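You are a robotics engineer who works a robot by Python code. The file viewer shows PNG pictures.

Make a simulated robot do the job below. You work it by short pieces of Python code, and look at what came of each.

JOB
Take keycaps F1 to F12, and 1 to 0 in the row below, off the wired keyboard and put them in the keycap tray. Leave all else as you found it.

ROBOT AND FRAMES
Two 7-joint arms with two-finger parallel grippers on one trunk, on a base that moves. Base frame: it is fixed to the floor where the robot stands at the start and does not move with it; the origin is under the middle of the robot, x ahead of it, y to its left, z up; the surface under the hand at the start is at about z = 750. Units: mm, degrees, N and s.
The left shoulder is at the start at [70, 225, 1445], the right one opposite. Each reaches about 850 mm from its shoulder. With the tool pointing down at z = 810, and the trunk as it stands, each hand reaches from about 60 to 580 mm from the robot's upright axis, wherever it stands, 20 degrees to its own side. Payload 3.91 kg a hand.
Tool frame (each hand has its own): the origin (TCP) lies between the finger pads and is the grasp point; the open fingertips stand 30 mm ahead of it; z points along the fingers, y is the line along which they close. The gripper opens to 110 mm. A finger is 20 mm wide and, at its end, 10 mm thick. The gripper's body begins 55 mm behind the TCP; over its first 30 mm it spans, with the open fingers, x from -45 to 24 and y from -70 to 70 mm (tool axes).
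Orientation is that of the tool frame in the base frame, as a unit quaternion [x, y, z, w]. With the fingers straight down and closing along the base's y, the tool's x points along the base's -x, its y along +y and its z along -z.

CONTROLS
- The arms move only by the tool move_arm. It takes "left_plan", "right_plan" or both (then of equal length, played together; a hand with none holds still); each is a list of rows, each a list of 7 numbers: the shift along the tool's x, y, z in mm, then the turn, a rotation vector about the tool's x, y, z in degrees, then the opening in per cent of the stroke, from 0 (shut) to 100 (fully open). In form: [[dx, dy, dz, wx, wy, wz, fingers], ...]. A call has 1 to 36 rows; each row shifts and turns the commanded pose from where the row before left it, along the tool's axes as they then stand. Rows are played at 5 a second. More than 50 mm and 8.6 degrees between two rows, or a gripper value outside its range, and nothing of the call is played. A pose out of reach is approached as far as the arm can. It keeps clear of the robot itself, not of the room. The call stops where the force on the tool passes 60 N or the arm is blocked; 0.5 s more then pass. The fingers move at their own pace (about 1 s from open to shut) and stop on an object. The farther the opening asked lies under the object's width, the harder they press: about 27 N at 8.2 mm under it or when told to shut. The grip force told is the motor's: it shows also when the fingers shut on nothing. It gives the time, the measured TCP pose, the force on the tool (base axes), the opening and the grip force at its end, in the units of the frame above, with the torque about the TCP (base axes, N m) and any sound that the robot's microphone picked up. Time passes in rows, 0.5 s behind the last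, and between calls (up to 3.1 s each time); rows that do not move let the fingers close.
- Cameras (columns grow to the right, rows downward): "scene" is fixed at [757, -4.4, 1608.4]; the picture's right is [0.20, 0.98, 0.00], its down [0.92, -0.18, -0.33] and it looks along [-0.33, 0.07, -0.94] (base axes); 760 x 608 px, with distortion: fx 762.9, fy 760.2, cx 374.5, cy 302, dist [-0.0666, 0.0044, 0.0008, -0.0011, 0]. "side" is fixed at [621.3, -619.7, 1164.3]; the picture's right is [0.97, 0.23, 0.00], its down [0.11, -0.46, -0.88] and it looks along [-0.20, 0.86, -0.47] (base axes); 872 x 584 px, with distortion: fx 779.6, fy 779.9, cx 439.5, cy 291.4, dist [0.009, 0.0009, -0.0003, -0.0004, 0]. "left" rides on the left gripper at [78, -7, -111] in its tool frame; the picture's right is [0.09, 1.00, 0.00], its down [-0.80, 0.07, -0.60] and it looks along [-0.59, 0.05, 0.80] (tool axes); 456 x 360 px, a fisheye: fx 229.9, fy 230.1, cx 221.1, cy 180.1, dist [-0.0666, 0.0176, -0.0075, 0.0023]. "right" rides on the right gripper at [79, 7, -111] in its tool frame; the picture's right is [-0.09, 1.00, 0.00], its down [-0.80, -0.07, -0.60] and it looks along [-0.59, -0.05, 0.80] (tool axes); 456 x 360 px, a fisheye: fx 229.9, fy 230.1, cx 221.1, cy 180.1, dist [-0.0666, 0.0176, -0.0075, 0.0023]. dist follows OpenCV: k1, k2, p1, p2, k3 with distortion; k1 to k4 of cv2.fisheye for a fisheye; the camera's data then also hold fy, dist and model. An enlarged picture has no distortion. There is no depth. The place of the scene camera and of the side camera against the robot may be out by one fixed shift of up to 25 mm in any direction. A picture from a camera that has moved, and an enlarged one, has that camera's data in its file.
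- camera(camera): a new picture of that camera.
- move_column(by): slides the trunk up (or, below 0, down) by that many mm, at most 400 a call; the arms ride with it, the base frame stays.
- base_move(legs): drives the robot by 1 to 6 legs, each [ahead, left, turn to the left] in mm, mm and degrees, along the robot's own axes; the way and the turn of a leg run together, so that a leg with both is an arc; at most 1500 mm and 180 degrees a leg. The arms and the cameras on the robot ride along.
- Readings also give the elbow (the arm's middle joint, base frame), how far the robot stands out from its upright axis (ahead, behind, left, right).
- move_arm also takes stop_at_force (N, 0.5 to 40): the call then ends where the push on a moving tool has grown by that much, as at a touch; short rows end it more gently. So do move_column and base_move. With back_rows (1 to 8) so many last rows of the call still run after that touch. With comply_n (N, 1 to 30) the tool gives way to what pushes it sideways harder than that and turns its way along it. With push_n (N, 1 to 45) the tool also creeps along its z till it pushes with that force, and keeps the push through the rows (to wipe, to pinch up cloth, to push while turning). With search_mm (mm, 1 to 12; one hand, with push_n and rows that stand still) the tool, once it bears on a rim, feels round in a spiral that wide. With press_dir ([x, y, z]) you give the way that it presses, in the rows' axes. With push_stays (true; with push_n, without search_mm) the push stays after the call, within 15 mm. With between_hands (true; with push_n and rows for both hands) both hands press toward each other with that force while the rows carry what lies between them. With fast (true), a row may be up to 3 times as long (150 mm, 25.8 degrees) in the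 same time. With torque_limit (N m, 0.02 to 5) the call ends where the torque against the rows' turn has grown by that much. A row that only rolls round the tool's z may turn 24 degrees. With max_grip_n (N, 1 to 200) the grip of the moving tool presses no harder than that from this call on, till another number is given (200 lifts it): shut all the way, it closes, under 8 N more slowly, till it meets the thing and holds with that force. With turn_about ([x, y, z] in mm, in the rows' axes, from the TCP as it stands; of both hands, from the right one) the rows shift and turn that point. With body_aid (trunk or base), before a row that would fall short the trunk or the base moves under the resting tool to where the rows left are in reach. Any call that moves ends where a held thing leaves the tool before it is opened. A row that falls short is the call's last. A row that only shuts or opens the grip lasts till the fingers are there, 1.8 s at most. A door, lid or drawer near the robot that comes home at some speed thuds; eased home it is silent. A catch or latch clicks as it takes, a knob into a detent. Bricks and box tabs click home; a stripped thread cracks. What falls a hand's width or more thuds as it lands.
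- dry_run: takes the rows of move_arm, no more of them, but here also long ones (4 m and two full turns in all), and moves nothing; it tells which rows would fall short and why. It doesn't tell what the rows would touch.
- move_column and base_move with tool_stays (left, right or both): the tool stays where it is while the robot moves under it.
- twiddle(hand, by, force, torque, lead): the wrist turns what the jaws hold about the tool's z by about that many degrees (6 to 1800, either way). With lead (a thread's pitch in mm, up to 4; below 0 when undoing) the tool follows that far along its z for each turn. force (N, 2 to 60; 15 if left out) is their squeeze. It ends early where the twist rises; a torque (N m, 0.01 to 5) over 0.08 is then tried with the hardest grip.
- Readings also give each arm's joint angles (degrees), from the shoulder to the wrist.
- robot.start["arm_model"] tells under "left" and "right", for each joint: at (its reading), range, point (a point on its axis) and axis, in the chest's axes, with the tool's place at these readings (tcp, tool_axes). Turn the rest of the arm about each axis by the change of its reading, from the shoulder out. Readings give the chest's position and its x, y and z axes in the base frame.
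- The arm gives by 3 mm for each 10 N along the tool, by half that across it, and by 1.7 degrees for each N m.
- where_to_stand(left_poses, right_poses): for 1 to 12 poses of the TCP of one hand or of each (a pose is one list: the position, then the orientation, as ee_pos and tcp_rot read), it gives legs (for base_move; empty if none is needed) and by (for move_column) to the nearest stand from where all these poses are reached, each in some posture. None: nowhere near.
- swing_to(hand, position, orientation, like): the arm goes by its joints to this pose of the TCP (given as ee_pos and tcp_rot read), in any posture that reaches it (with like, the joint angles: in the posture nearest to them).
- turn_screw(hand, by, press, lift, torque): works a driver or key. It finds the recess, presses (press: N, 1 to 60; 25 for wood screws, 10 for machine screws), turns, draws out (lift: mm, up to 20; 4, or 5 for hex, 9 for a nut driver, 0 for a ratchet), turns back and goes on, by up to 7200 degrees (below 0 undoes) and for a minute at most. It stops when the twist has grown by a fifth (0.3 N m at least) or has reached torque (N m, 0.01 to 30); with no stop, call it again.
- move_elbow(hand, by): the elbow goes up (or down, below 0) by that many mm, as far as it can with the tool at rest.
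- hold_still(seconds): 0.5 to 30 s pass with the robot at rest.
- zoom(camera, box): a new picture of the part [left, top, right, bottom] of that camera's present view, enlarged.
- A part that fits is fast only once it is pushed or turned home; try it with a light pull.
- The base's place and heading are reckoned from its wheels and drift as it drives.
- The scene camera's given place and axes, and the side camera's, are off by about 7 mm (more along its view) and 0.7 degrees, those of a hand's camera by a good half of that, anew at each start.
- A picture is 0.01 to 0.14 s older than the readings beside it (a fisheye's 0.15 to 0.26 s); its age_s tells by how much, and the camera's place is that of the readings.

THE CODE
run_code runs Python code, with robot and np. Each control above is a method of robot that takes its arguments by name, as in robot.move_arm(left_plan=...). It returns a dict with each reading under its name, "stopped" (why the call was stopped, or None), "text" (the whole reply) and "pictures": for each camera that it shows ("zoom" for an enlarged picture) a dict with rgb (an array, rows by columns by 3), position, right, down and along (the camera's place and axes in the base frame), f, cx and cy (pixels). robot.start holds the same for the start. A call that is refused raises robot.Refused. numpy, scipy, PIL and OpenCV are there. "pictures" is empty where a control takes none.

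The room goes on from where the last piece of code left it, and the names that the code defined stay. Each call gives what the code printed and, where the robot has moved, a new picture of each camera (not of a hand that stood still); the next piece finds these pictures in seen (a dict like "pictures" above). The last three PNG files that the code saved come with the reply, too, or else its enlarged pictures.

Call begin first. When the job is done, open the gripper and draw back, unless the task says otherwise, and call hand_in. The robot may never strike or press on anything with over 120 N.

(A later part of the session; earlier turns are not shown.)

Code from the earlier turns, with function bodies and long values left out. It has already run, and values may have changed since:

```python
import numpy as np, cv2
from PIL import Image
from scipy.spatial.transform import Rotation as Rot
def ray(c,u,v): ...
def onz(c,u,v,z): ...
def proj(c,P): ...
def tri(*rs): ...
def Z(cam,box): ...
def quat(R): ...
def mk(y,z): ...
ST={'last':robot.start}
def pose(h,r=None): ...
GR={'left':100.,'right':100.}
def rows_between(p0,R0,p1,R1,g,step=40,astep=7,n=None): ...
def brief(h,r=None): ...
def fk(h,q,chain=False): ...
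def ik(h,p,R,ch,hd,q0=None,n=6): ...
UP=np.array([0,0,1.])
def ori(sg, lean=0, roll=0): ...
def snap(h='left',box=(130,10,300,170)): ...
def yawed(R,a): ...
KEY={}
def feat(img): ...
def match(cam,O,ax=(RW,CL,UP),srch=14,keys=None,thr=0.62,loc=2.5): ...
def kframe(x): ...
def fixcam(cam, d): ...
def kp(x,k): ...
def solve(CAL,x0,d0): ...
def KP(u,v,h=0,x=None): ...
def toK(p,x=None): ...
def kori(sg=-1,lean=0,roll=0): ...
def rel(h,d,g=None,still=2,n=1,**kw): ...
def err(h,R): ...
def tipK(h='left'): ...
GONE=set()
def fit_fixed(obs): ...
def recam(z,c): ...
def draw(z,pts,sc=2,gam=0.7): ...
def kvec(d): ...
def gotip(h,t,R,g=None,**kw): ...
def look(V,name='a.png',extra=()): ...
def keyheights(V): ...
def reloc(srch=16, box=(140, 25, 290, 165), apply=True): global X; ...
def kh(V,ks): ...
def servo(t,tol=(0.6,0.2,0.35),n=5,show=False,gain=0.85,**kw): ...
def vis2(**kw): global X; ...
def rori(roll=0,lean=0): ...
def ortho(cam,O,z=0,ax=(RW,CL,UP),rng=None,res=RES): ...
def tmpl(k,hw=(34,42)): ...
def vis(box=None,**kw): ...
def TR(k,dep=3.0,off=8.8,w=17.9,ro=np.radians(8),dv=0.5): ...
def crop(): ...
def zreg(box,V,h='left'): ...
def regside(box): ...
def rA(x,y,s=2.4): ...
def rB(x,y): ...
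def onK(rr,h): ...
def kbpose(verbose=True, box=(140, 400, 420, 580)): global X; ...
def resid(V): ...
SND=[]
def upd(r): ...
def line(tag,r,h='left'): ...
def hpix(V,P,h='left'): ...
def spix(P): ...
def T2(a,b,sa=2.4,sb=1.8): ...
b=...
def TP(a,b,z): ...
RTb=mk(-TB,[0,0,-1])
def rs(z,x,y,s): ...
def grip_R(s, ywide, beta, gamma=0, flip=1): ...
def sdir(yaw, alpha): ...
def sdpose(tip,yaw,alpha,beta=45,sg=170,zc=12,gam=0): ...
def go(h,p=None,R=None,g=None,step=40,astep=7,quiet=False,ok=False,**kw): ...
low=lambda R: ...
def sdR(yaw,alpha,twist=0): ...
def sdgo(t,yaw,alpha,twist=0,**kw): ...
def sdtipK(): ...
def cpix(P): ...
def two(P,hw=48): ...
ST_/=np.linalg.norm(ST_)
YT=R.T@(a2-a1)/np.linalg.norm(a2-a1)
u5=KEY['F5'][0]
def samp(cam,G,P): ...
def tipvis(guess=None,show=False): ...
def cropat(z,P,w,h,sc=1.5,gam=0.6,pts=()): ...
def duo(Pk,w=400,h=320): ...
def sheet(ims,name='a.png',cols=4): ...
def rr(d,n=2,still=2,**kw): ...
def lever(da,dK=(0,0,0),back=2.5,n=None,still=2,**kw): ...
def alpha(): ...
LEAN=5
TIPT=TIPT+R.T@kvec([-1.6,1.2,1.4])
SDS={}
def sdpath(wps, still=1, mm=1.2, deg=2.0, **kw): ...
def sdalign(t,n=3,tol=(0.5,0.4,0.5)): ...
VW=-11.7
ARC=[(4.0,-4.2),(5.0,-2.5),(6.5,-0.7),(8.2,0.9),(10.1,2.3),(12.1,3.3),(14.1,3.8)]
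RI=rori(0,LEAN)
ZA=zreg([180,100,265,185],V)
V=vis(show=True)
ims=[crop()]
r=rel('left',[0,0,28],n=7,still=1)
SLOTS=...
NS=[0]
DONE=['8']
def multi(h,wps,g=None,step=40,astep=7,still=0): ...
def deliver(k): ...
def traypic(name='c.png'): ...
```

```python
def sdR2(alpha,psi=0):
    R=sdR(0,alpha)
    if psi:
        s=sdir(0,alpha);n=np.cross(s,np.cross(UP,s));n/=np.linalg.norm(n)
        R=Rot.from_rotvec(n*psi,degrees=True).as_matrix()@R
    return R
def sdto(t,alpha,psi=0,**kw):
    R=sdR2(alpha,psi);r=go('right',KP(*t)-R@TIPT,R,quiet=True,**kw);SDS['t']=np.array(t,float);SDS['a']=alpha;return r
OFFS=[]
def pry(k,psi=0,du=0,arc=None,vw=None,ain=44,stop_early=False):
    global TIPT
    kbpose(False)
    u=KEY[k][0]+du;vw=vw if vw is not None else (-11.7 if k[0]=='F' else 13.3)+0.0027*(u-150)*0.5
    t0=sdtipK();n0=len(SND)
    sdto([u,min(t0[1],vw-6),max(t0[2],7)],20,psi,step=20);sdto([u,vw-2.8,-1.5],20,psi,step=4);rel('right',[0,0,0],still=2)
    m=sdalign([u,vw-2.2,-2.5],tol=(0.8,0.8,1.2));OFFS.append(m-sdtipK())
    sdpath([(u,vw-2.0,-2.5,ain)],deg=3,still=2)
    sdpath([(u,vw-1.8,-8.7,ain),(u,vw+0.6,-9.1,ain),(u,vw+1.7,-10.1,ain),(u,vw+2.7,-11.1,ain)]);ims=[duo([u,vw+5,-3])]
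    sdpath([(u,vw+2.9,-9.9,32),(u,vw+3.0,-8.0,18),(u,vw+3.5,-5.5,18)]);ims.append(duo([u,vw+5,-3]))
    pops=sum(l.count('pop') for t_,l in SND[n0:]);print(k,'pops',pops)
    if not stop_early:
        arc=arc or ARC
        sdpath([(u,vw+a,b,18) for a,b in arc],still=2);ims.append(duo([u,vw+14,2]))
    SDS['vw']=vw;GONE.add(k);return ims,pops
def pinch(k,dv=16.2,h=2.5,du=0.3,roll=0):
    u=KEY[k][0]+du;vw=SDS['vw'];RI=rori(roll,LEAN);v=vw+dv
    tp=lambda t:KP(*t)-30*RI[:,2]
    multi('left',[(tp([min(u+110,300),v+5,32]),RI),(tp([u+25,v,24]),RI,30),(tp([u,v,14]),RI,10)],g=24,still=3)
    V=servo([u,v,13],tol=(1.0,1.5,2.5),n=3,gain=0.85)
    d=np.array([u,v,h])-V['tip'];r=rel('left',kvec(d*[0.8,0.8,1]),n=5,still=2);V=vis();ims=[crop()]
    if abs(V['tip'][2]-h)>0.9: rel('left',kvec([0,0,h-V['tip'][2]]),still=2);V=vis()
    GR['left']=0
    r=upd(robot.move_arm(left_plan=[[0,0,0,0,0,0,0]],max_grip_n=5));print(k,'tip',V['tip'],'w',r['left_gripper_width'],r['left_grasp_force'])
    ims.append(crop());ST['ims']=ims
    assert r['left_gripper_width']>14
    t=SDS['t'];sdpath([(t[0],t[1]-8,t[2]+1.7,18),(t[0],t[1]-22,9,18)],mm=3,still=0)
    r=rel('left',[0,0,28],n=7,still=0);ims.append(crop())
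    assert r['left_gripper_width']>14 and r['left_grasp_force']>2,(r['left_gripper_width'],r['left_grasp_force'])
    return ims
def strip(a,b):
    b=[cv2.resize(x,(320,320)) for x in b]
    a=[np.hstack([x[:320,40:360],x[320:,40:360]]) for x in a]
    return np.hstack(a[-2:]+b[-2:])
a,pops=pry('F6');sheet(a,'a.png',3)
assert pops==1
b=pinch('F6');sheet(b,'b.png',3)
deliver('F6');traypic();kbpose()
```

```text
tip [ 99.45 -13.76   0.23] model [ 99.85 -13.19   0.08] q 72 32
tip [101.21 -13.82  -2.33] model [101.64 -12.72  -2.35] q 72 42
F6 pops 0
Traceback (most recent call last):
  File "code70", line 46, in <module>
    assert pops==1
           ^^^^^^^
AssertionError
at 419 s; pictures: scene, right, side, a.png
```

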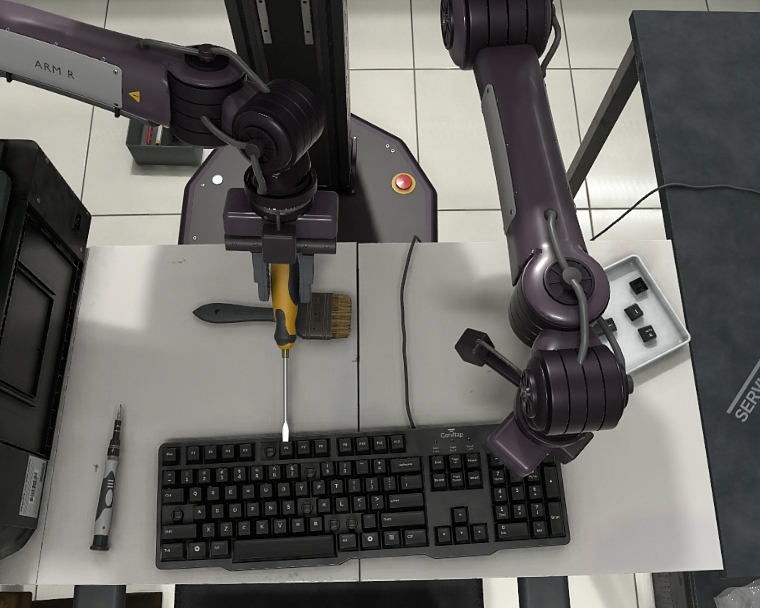

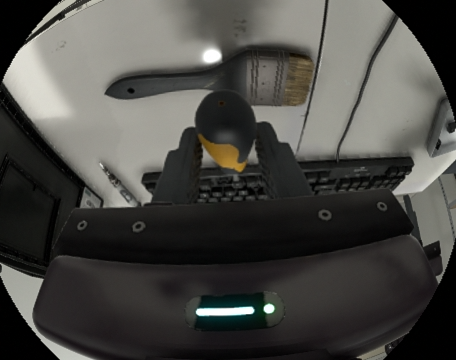

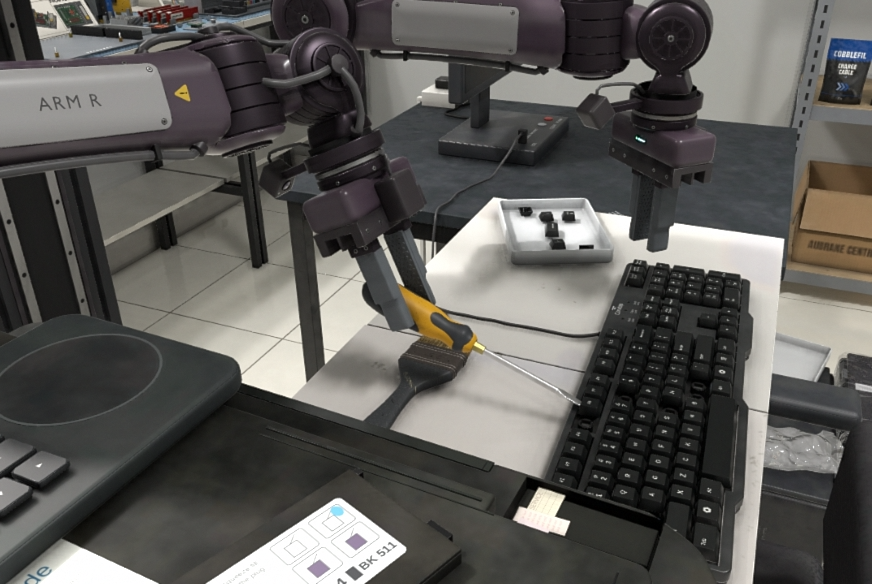

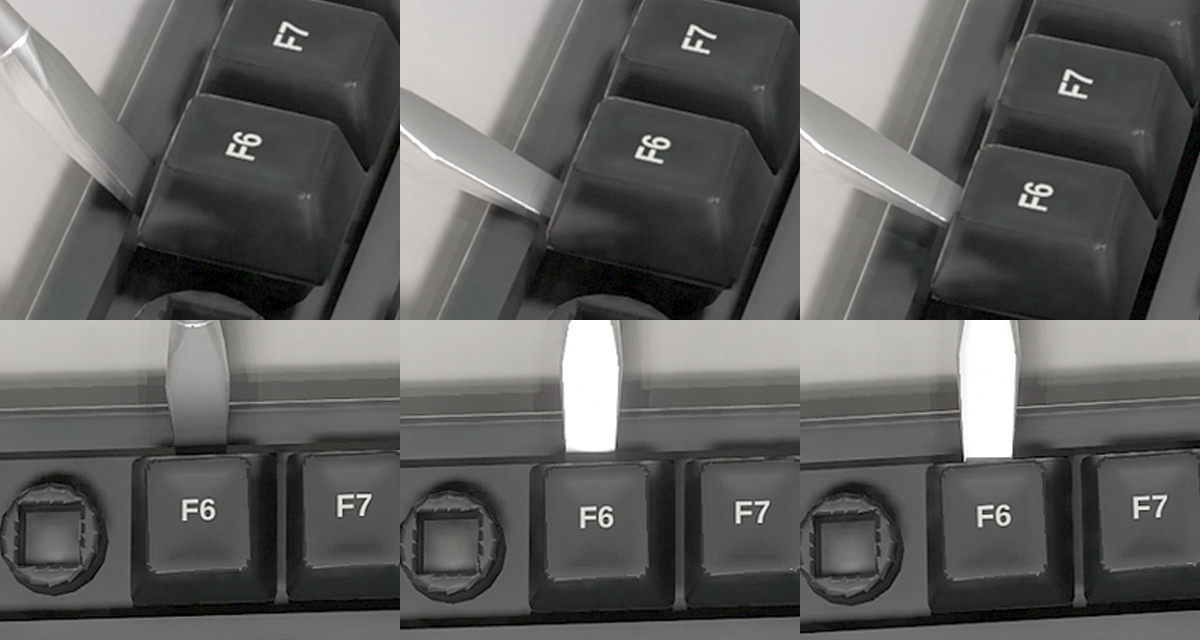

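```python
GONE.discard('F6');line('now',upd(robot.hold_still(seconds=1)),'right')
rr([0,-6,0],n=4,still=2);kbpose()
for dh in (-3,-6):
    t,q=tipvis(guess=sdtipK()+[0,-1,dh],show=True)
Image.fromarray(duo(t,600,480)).save('a.png')
```

```text
now F [-0.04, -0.07, -0.78] M [0.02, 0.03, -0.01] w 33.9 g 26.9  
kb 48 [11.52 -2.81  1.68] 0.75 off start [-2.32 20.63] [-3.37 -8.39]
tip [100.14 -15.32   2.52] model [102.5  -14.76   4.29] q 72 2
tip [ 99.59 -16.39  -3.73] model [102.5  -14.76   4.29] q 72 36
at 422 s; pictures: scene, right, side, a.png
```

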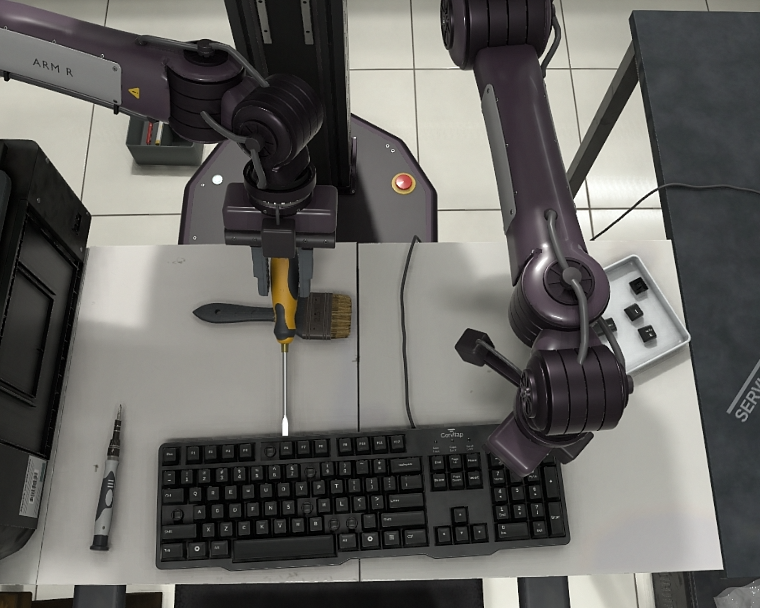

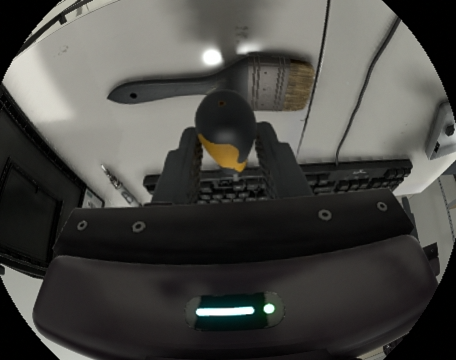

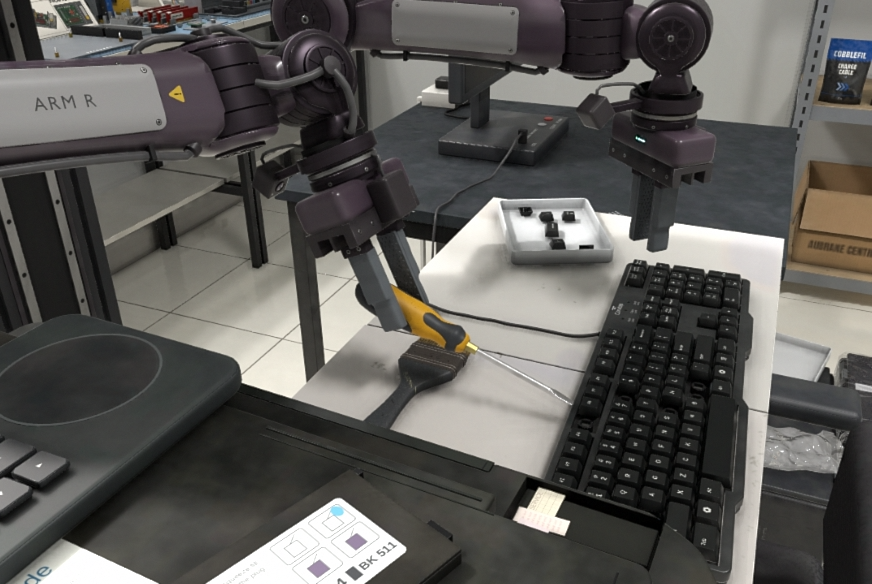

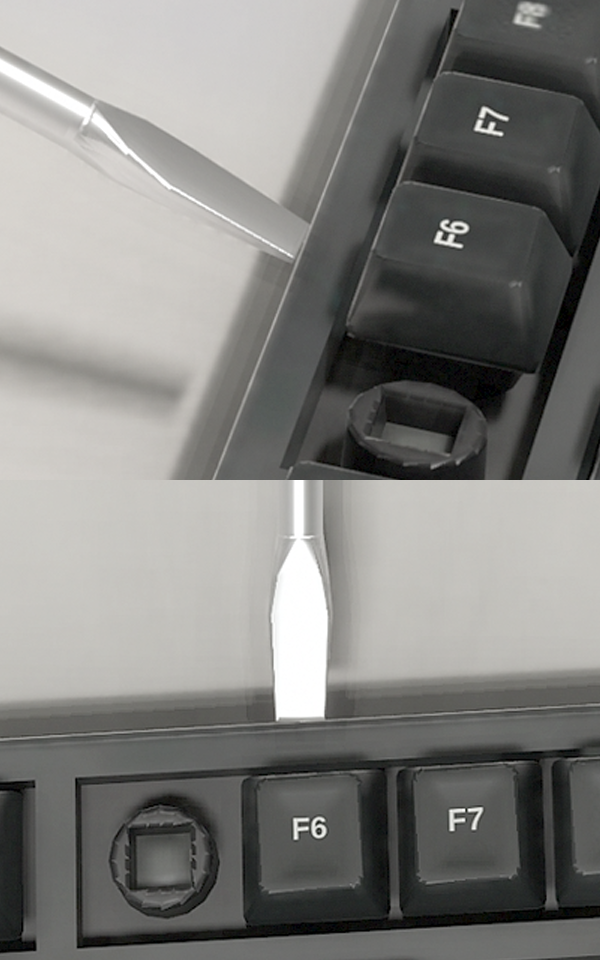

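```python
GP=TIPT-ST_*175
def sdfix(m,gain=1.0):
    global TIPT,ST_
    p,R=pose('right');new=R.T@(KP(*m)-p);TIPT=TIPT+gain*(new-TIPT);ST_=(TIPT-GP)/np.linalg.norm(TIPT-GP)
sdfix(t);print(TIPT,ST_,alpha())
sdto([100,-48,8],18,step=10)
def dragback(u,v,dist,lat=0,hold=False):
    RI=rori(0,0);tp=lambda t:KP(*t)-30*RI[:,2]
    multi('left',[(tp([min(u+110,300),v,32]),RI),(tp([u,v,20]),RI,30),(tp([u,v,6]),RI,6)],g=0.5,still=3)
    V=servo([u,v,3],tol=(0.7,0.9,2),n=3,show=True)
    r=rel('left',[0,0,-14],n=14,still=0,stop_at_force=3);line('touch',r);V=vis(show=True)
    r=rel('left',[0,0,-2.8],n=3,still=3);line('press',r)
    n=int(np.ceil(dist/6))
    for i in range(n):
        r=rel('left',kvec([lat/n,-dist/n,0]),n=5,still=3);line('drag',r);kbpose()
        if r['left_mean force'][2]<4.5: rel('left',[0,0,-0.8],still=1)
    rel('left',[0,0,28],n=7,still=0)
dragback(79,-2,19)
RI=rori(0,0);multi('left',[(KP(300,5,68),RI),(KP(350,10,72),yawed(RI,45))],g=24);kbpose()
```

```text
[-118.44    5.09  140.65] [-0.7   0.03  0.71] 20.742547663237314
  servo [78.49 -3.4   7.04] 14 0.41
  servo [79.13 -1.49  4.22] 14 0.41
touch F [-0.1, -0.3, 0.3] M [-0.02, 0.04, -0.02] w 0.9 g 0.0 stopped in row 14 (left hand): the force on the tool changed by as much as was asked; the commanded pose now lies on the row's line, as far along as the tool got 
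vis [78.18 -1.58 -7.7 ] e [-0.66 -0.58 -0.47  0.03  0.2  -0.05] 14 0.43
press F [-2.26, -0.31, 6.46] M [-0.08, 0.08, -0.02] w 1.3 g 0.4  
drag F [2.52, -1.17, 4.28] M [-0.07, -0.02, 0.0] w 1.3 g 0.3  
kb 45 [-2.81  1.09 -0.41] 0.18 off start [-1.81 17.65] [-2.67 -8.53]
drag F [3.88, -0.4, 6.76] M [0.02, -0.04, -0.05] w 0.6 g 0.1  
kb 45 [-5.01  0.72 -0.7 ] 0.17 off start [-2.09 12.61] [-2.66 -8.67]
drag F [3.6, 0.54, 6.33] M [-0.03, -0.08, 0.02] w 0.6 g 0.1  
kb 45 [-4.33  0.23 -0.53] 0.17 off start [-2.72  8.32] [-3.11 -9.29]
drag F [4.02, 0.44, 7.27] M [0.0, -0.03, 0.0] w 0.8 g 0.0  
kb 45 [-5.12  0.48 -0.64] 0.17 off start [-3.27  3.22] [-3.49 -9.92]
kb 53 [-0.51  0.09 -0.07] 0.17 off start [-3.29  2.69] [-3.49 -9.98]
at 444 s; pictures: scene, right, left, side, 730_zoom.png, 732_zoom.png, 735_zoom.png
```

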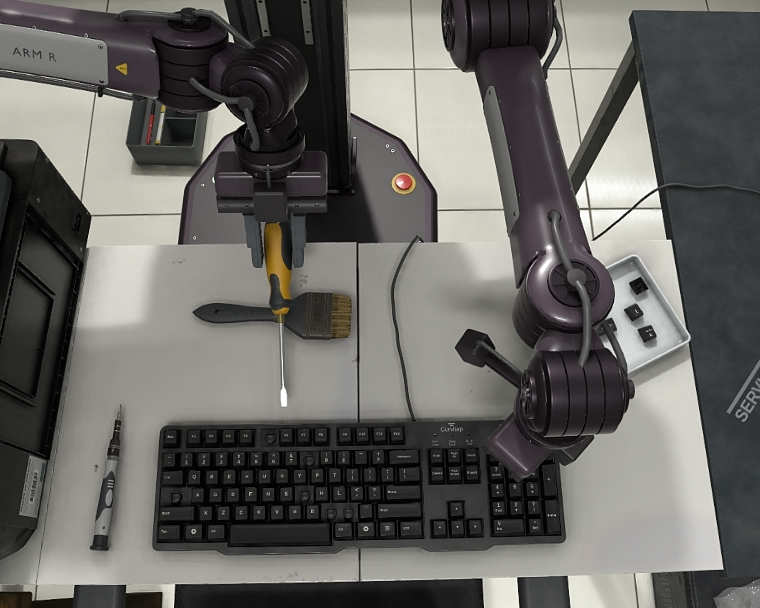

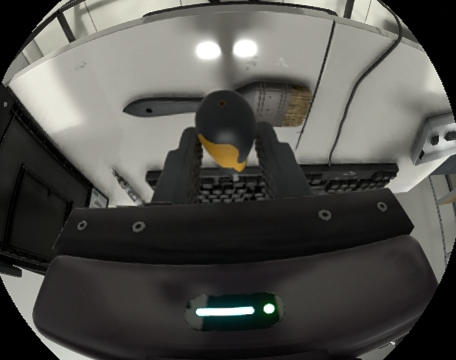

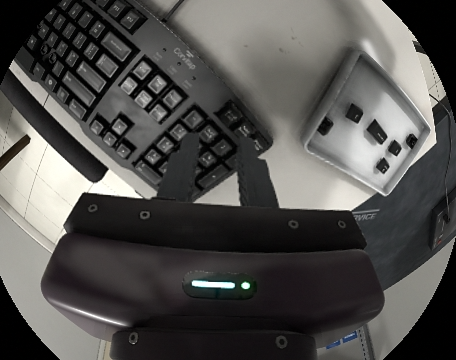

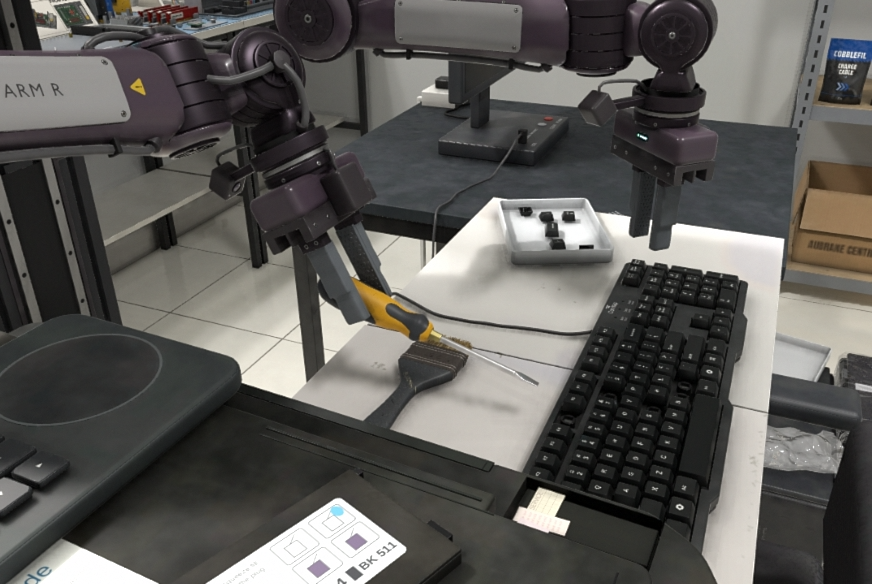

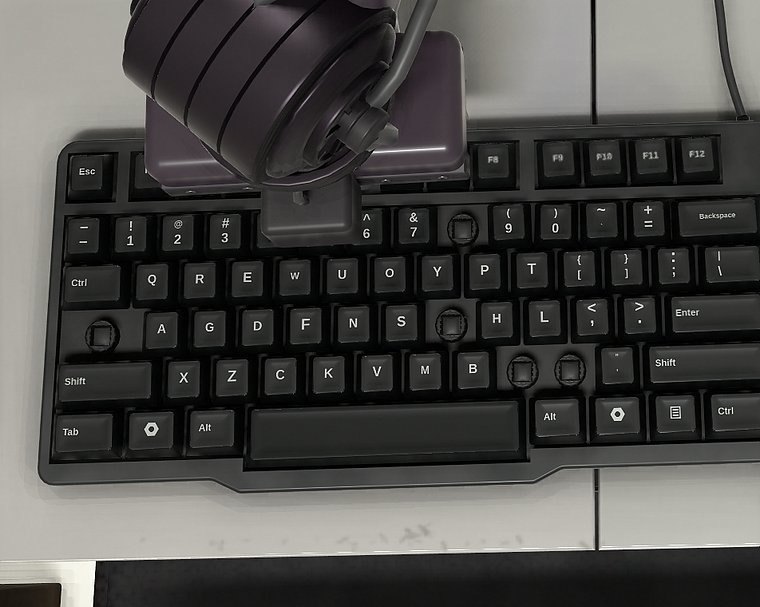

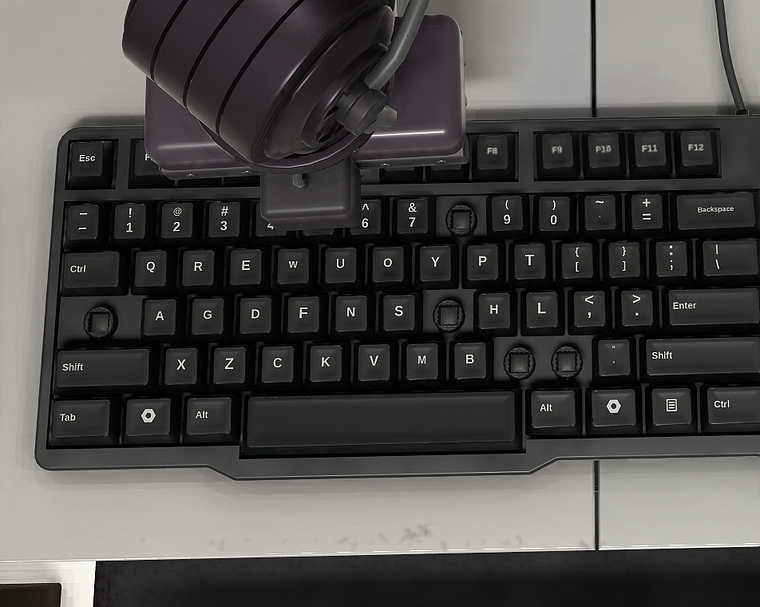

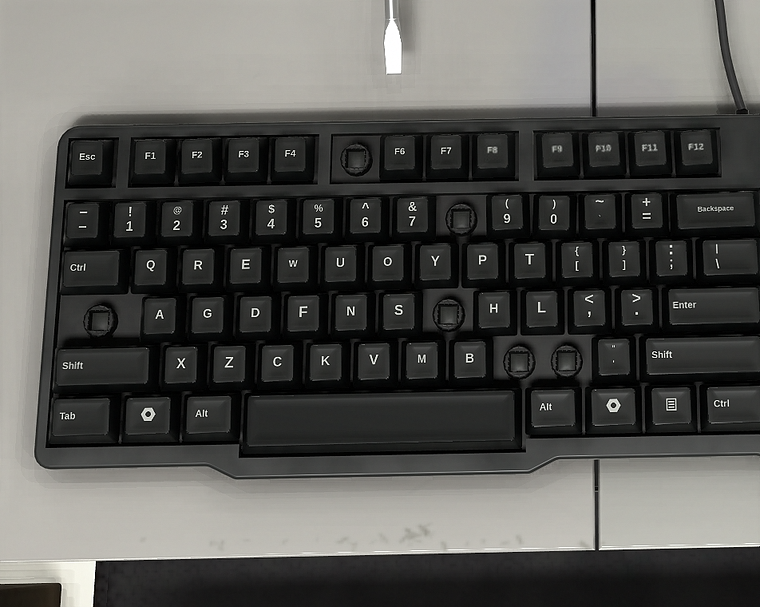

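```python
def gray(z): return cv2.cvtColor(z['rgb'],cv2.COLOR_RGB2GRAY).astype(np.float32)
def hp(G): return cv2.GaussianBlur(G,(0,0),0.8)-cv2.GaussianBlur(G,(0,0),4)
TRK={}
def trk_init(tk):
    p,R=pose('right');s=R@ST_;y=R@YT;n=np.cross(s,y);n/=np.linalg.norm(n)
    if n[2]<0:n=-n
    P=KP(*tk);Sh=P-s*21+n*1.0;TRK.update(P=P,Sh=Sh,c=P-s*12,T=[])
    for z in two(TRK['c']):
        G=hp(gray(z));c=proj(z,Sh)[0];x,yy=int(round(c[0])),int(round(c[1]));hw=38
        pts=np.array([Sh+a*s+3.4*(np.cos(t)*y+np.sin(t)*n)-n*1.0 for a in (-5,5) for t in np.linspace(0,6.28,16)])
        hull=cv2.convexHull((proj(z,pts)-[x-hw,yy-hw]).astype(np.int32));M=np.zeros((2*hw+1,2*hw+1),np.float32);cv2.fillConvexPoly(M,hull,1)
        TRK['T'].append((G[yy-hw:yy+hw+1,x-hw:x+hw+1]*M,M,c-[x,yy],hw))
def trk(guess):
    rays=[];qs=[];Sg=TRK['Sh']+KP(*guess)-TRK['P']
    for z,(T,M,fr,hw) in zip(two(TRK['c']),TRK['T']):
        G=hp(gray(z));c=proj(z,Sg)[0];x,y=int(round(c[0])),int(round(c[1]));s=22
        W=G[y-hw-s:y+hw+s+1,x-hw-s:x+hw+s+1]
        m=cv2.matchTemplate(W,T,cv2.TM_CCORR_NORMED,mask=M);m=np.nan_to_num(m);iy,ix=np.unravel_index(np.argmax(m[1:-1,1:-1]),(2*s-1,2*s-1));iy+=1;ix+=1
        dx=0.5*(m[iy,ix-1]-m[iy,ix+1])/(m[iy,ix-1]-2*m[iy,ix]+m[iy,ix+1]-1e-9);dy=0.5*(m[iy-1,ix]-m[iy+1,ix])/(m[iy-1,ix]-2*m[iy,ix]+m[iy+1,ix]-1e-9)
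        rays.append(ray(z,x+ix-s+dx+fr[0],y+iy-s+dy+fr[1]));qs.append(round(float(m[iy,ix]),2))
    Sn,e=tri(*rays);return toK(TRK['P']+Sn-TRK['Sh']),qs,e[0]
k='F6';kbpose();u=KEY[k][0];vw=-11.75;AIN=50
sdto([u,vw-8,7],20,step=20);sdto([u,vw-2.8,-1.5],20,step=4);rel('right',[0,0,0],still=2)
m=sdalign([u,vw-2.2,-2.5],tol=(0.8,0.8,1.2));sdfix(m,0.5)
sdpath([(u,vw-2.0,-2.5,AIN)],deg=3,still=3);print(ST['last']['right_joint angles'])
m,q=tipvis(guess=SDS['t'],show=True);SDS['t']=m;trk_init(m);ims=[]
for w in ((u,vw-0.8,-7.7,AIN),(u,vw+1.0,-8.3,AIN),(u,vw+2.0,-9.4,AIN),(u,vw+3.0,-10.5,AIN)):
    r=sdpath([w],still=2);kbpose(False);t,qs,e=trk(SDS['t']);print('cmd',SDS['t']-[u,vw,0],'true',t-[u,vw,0],qs,e,r['right_mean force']);ims.append(duo([u,vw+5,-3]))
sheet(ims)
```

```text
kb 53 [-0. -0. -0.] 0.17 off start [-3.29  2.69] [-3.49 -9.97]
tip [100.03 -15.94  -4.32] model [ 99.32 -13.96  -2.3 ] q 72 12
Traceback (most recent call last):
  File "code73", line 25, in <module>
    m=sdalign([u,vw-2.2,-2.5],tol=(0.8,0.8,1.2));sdfix(m,0.5)
  File "code66", line 23, in sdalign
    m,q=tipvis(show=True);assert q>30,q
                                 ^^^^
AssertionError: 11.80832
at 447 s; pictures: scene, right, side, 737_zoom.png, 741_zoom.png, 742_zoom.png
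```

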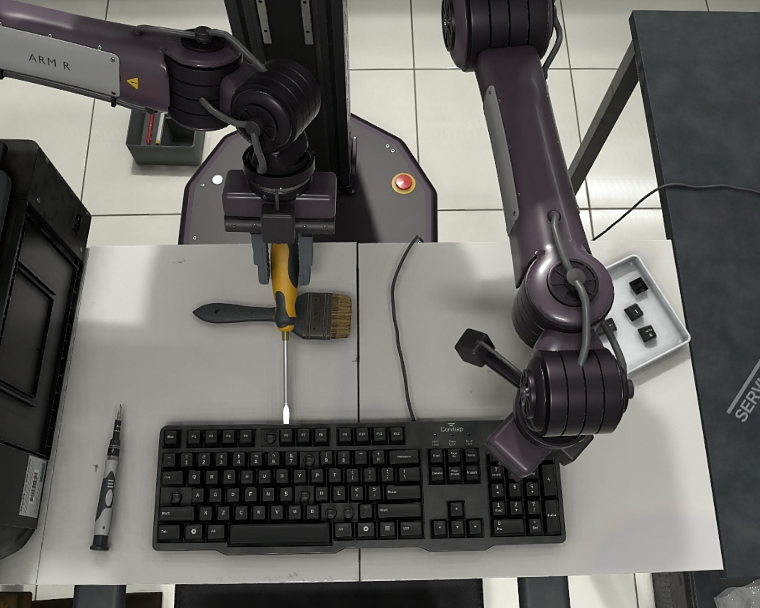

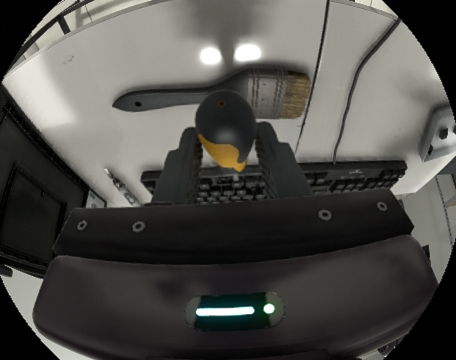

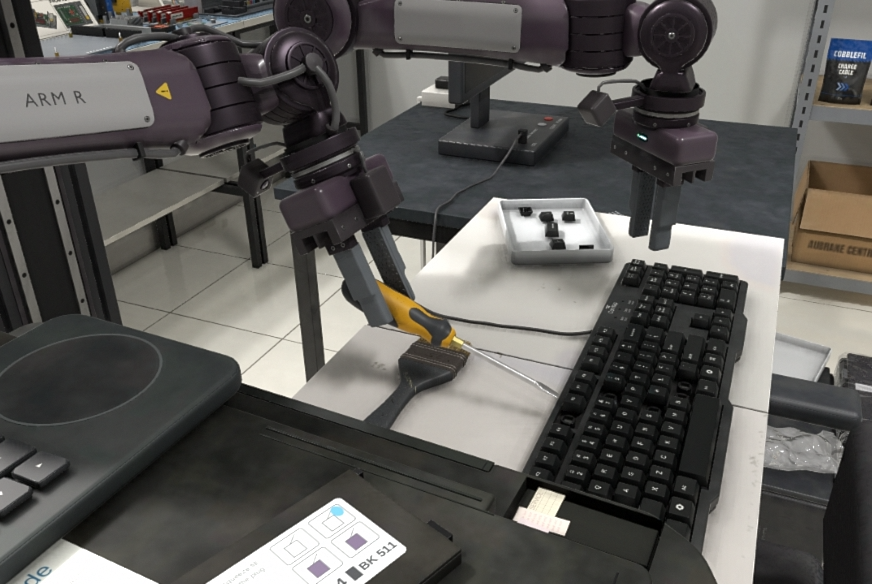

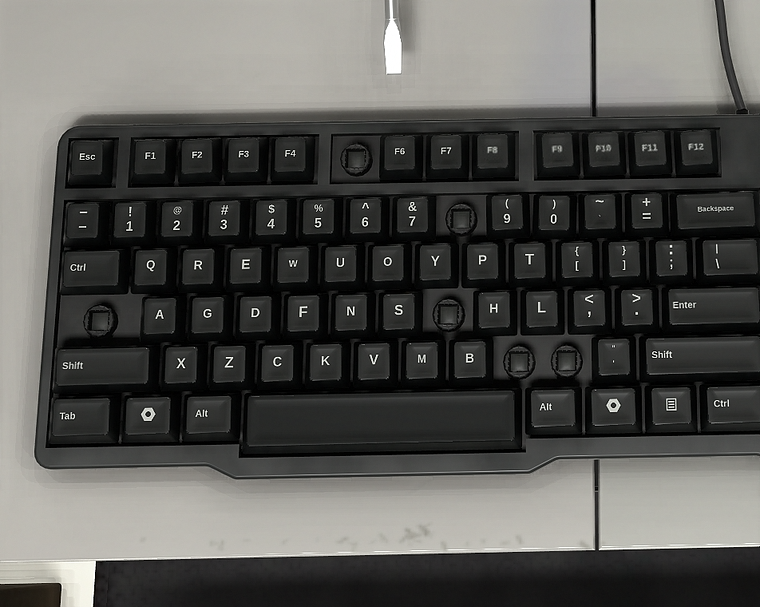

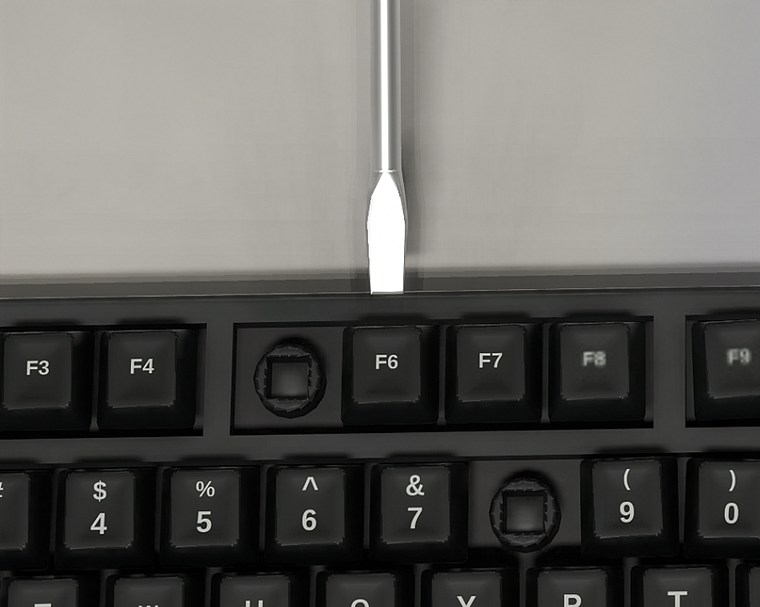

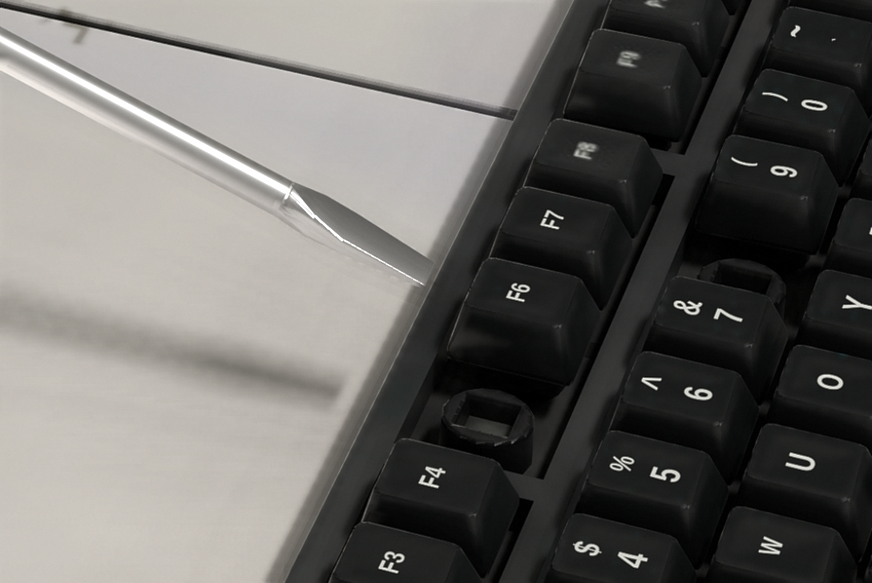

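```python
def tipvis(guess=None,show=False,hr=5):
    p,R=pose('right');P0=p+R@TIPT if guess is None else KP(*guess)
    s=R@ST_;y=R@YT;y=y-s*(y@s);y/=np.linalg.norm(y);n=np.cross(s,y)
    if n[2]<0:n=-n
    za,zb=two(P0-s*5);Ga=np.minimum(gray(za),190);Gb=gray(zb)
    e=0.3;hw=2.95;wid=lambda L:hw+0.058*L
    L=np.linspace(0.3,10,12)[:,None];Y=np.linspace(-2.4,2.4,12)[:,None];tp=0.09*L*n
    ins=np.vstack([Y*y-e*s,-L*s+tp+(wid(L)-e)*y,-L*s+tp-(wid(L)-e)*y]);outs=np.vstack([Y*y+e*s,-L*s+tp+(wid(L)+e)*y,-L*s+tp-(wid(L)+e)*y])
    g=np.arange(-4,4.01,0.1);A,B=np.meshgrid(g,g);C=P0+A.reshape(-1,1)*y+B.reshape(-1,1)*s
    dI=samp(za,Ga,C[:,None]+ins)-samp(za,Ga,C[:,None]+outs)
    wt=np.r_[np.full(12,0.5/12),np.full(24,0.5/24)]
    sc=np.clip(dI,-20,60)@wt+0.02*dI@wt;P1=C[np.argmax(sc)];q1=sc.max()
    d=P1-za['position'];d/=-d[2]
    hs=np.arange(-hr,hr+.01,0.05);C=P1+hs[:,None]*d
    L=np.linspace(0.4,11.5,24)[:,None]
    B0=-L*s+wid(L)*y+0.09*L*n;A0=-L*s-wid(L)*y+0.09*L*n
    far=np.clip(np.abs(samp(zb,Gb,C[:,None]+B0-0.25*n)-samp(zb,Gb,C[:,None]+B0+0.25*n)),0,45).mean(1)
    near=np.clip(samp(zb,Gb,C[:,None]+A0-0.1*n)-np.maximum(samp(zb,Gb,C[:,None]+A0+0.35*n),samp(zb,Gb,C[:,None]+A0-0.55*n)),-5,45).mean(1)
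    sc=far+near;i=np.argmax(sc);P2=C[i];t=toK(P2)
    if show: print('tip',t,'model',toK(p+R@TIPT),'q',round(float(q1)),round(float(far[i])),round(float(near[i])))
    ST['two']=(za,zb);return t,min(q1,sc.max())
m=sdalign([u,vw-2.2,-2.5],tol=(0.8,0.8,1.2));sdfix(m,0.5)
za,zb=ST['two'];v1=cropat(zb,KP(*m),500,400,pts=[KP(*m)])
sdpath([(u,vw-2.0,-2.5,AIN)],deg=3,still=3);print(ST['last']['right_joint angles'])
m,q=tipvis(guess=SDS['t'],show=True)
za,zb=ST['two'];Image.fromarray(np.hstack([v1,cropat(zb,KP(*m),500,400,pts=[KP(*m)]),cropat(za,KP(*m),500,400,pts=[KP(*m)])])).save('a.png')
```

```text
tip [100.65 -15.46  -0.6 ] model [ 99.32 -13.96  -2.3 ] q 58 22 34
tip [101.44 -15.54  -2.34] model [100.84 -15.12  -4.41] q 59 23 32
tip [100.48 -13.44  -3.1 ] model [100.95 -12.71  -4.6 ] q 61 14 35
[9.4, -7.0, -37.9, 93.8, 3.1, -110.4, 33.7]
tip [100.38 -14.02  -1.82] model [ 99.75 -13.96  -2.22] q 29 36 -4
at 452 s; pictures: scene, right, side, a.png
```

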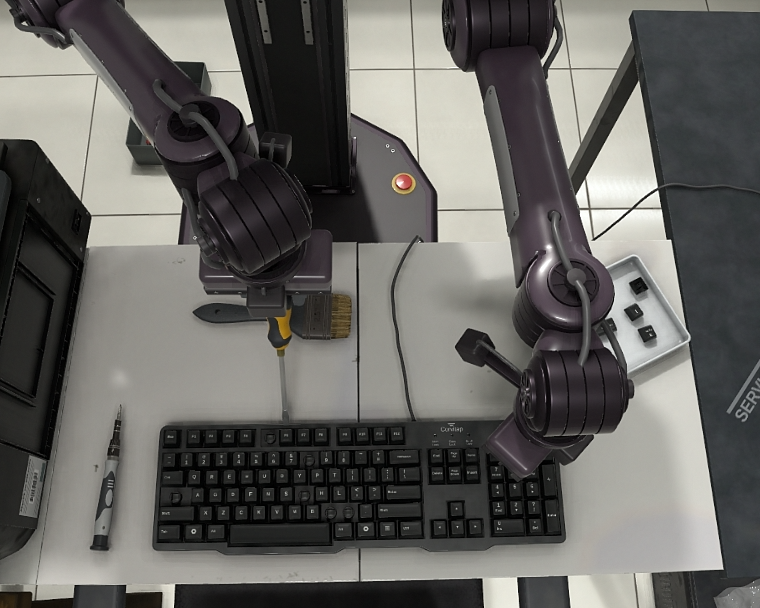

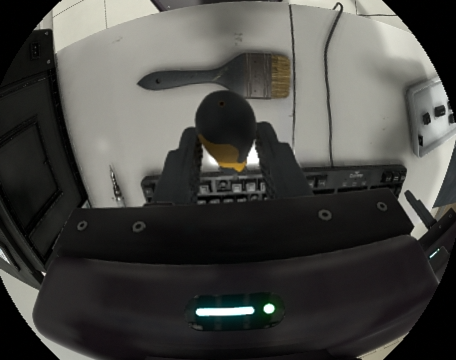

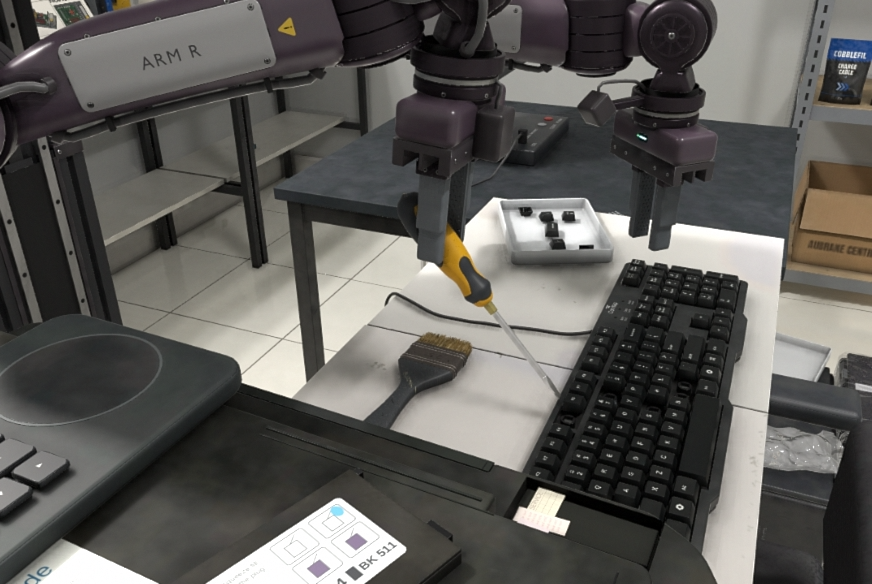

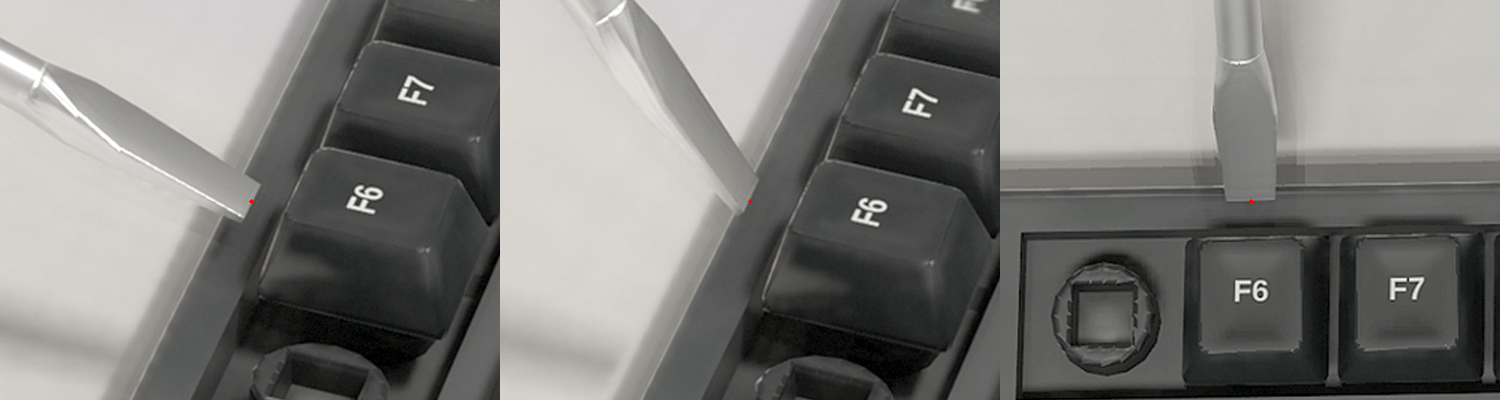

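```python
import inspect
g=globals()
a=robot.camera(camera='scene')['pictures']['scene']['rgb'];b=robot.camera(camera='side')['pictures']['side']['rgb']
Image.fromarray(cv2.resize(a,None,fx=1.6,fy=1.6,interpolation=cv2.INTER_CUBIC)).save('a.png')
Image.fromarray(cv2.resize(b,None,fx=1.5,fy=1.5,interpolation=cv2.INTER_CUBIC)).save('b.png')
za,zb=two(KP(100,-10,-3))
Image.fromarray(np.vstack([draw(zb,[],1.2,0.6)[:, :900],draw(za,[],1.2,0.6)[:, :900]])).save('c.png')
```

```text
at 452 s; pictures: a.png, b.png, c.png
```

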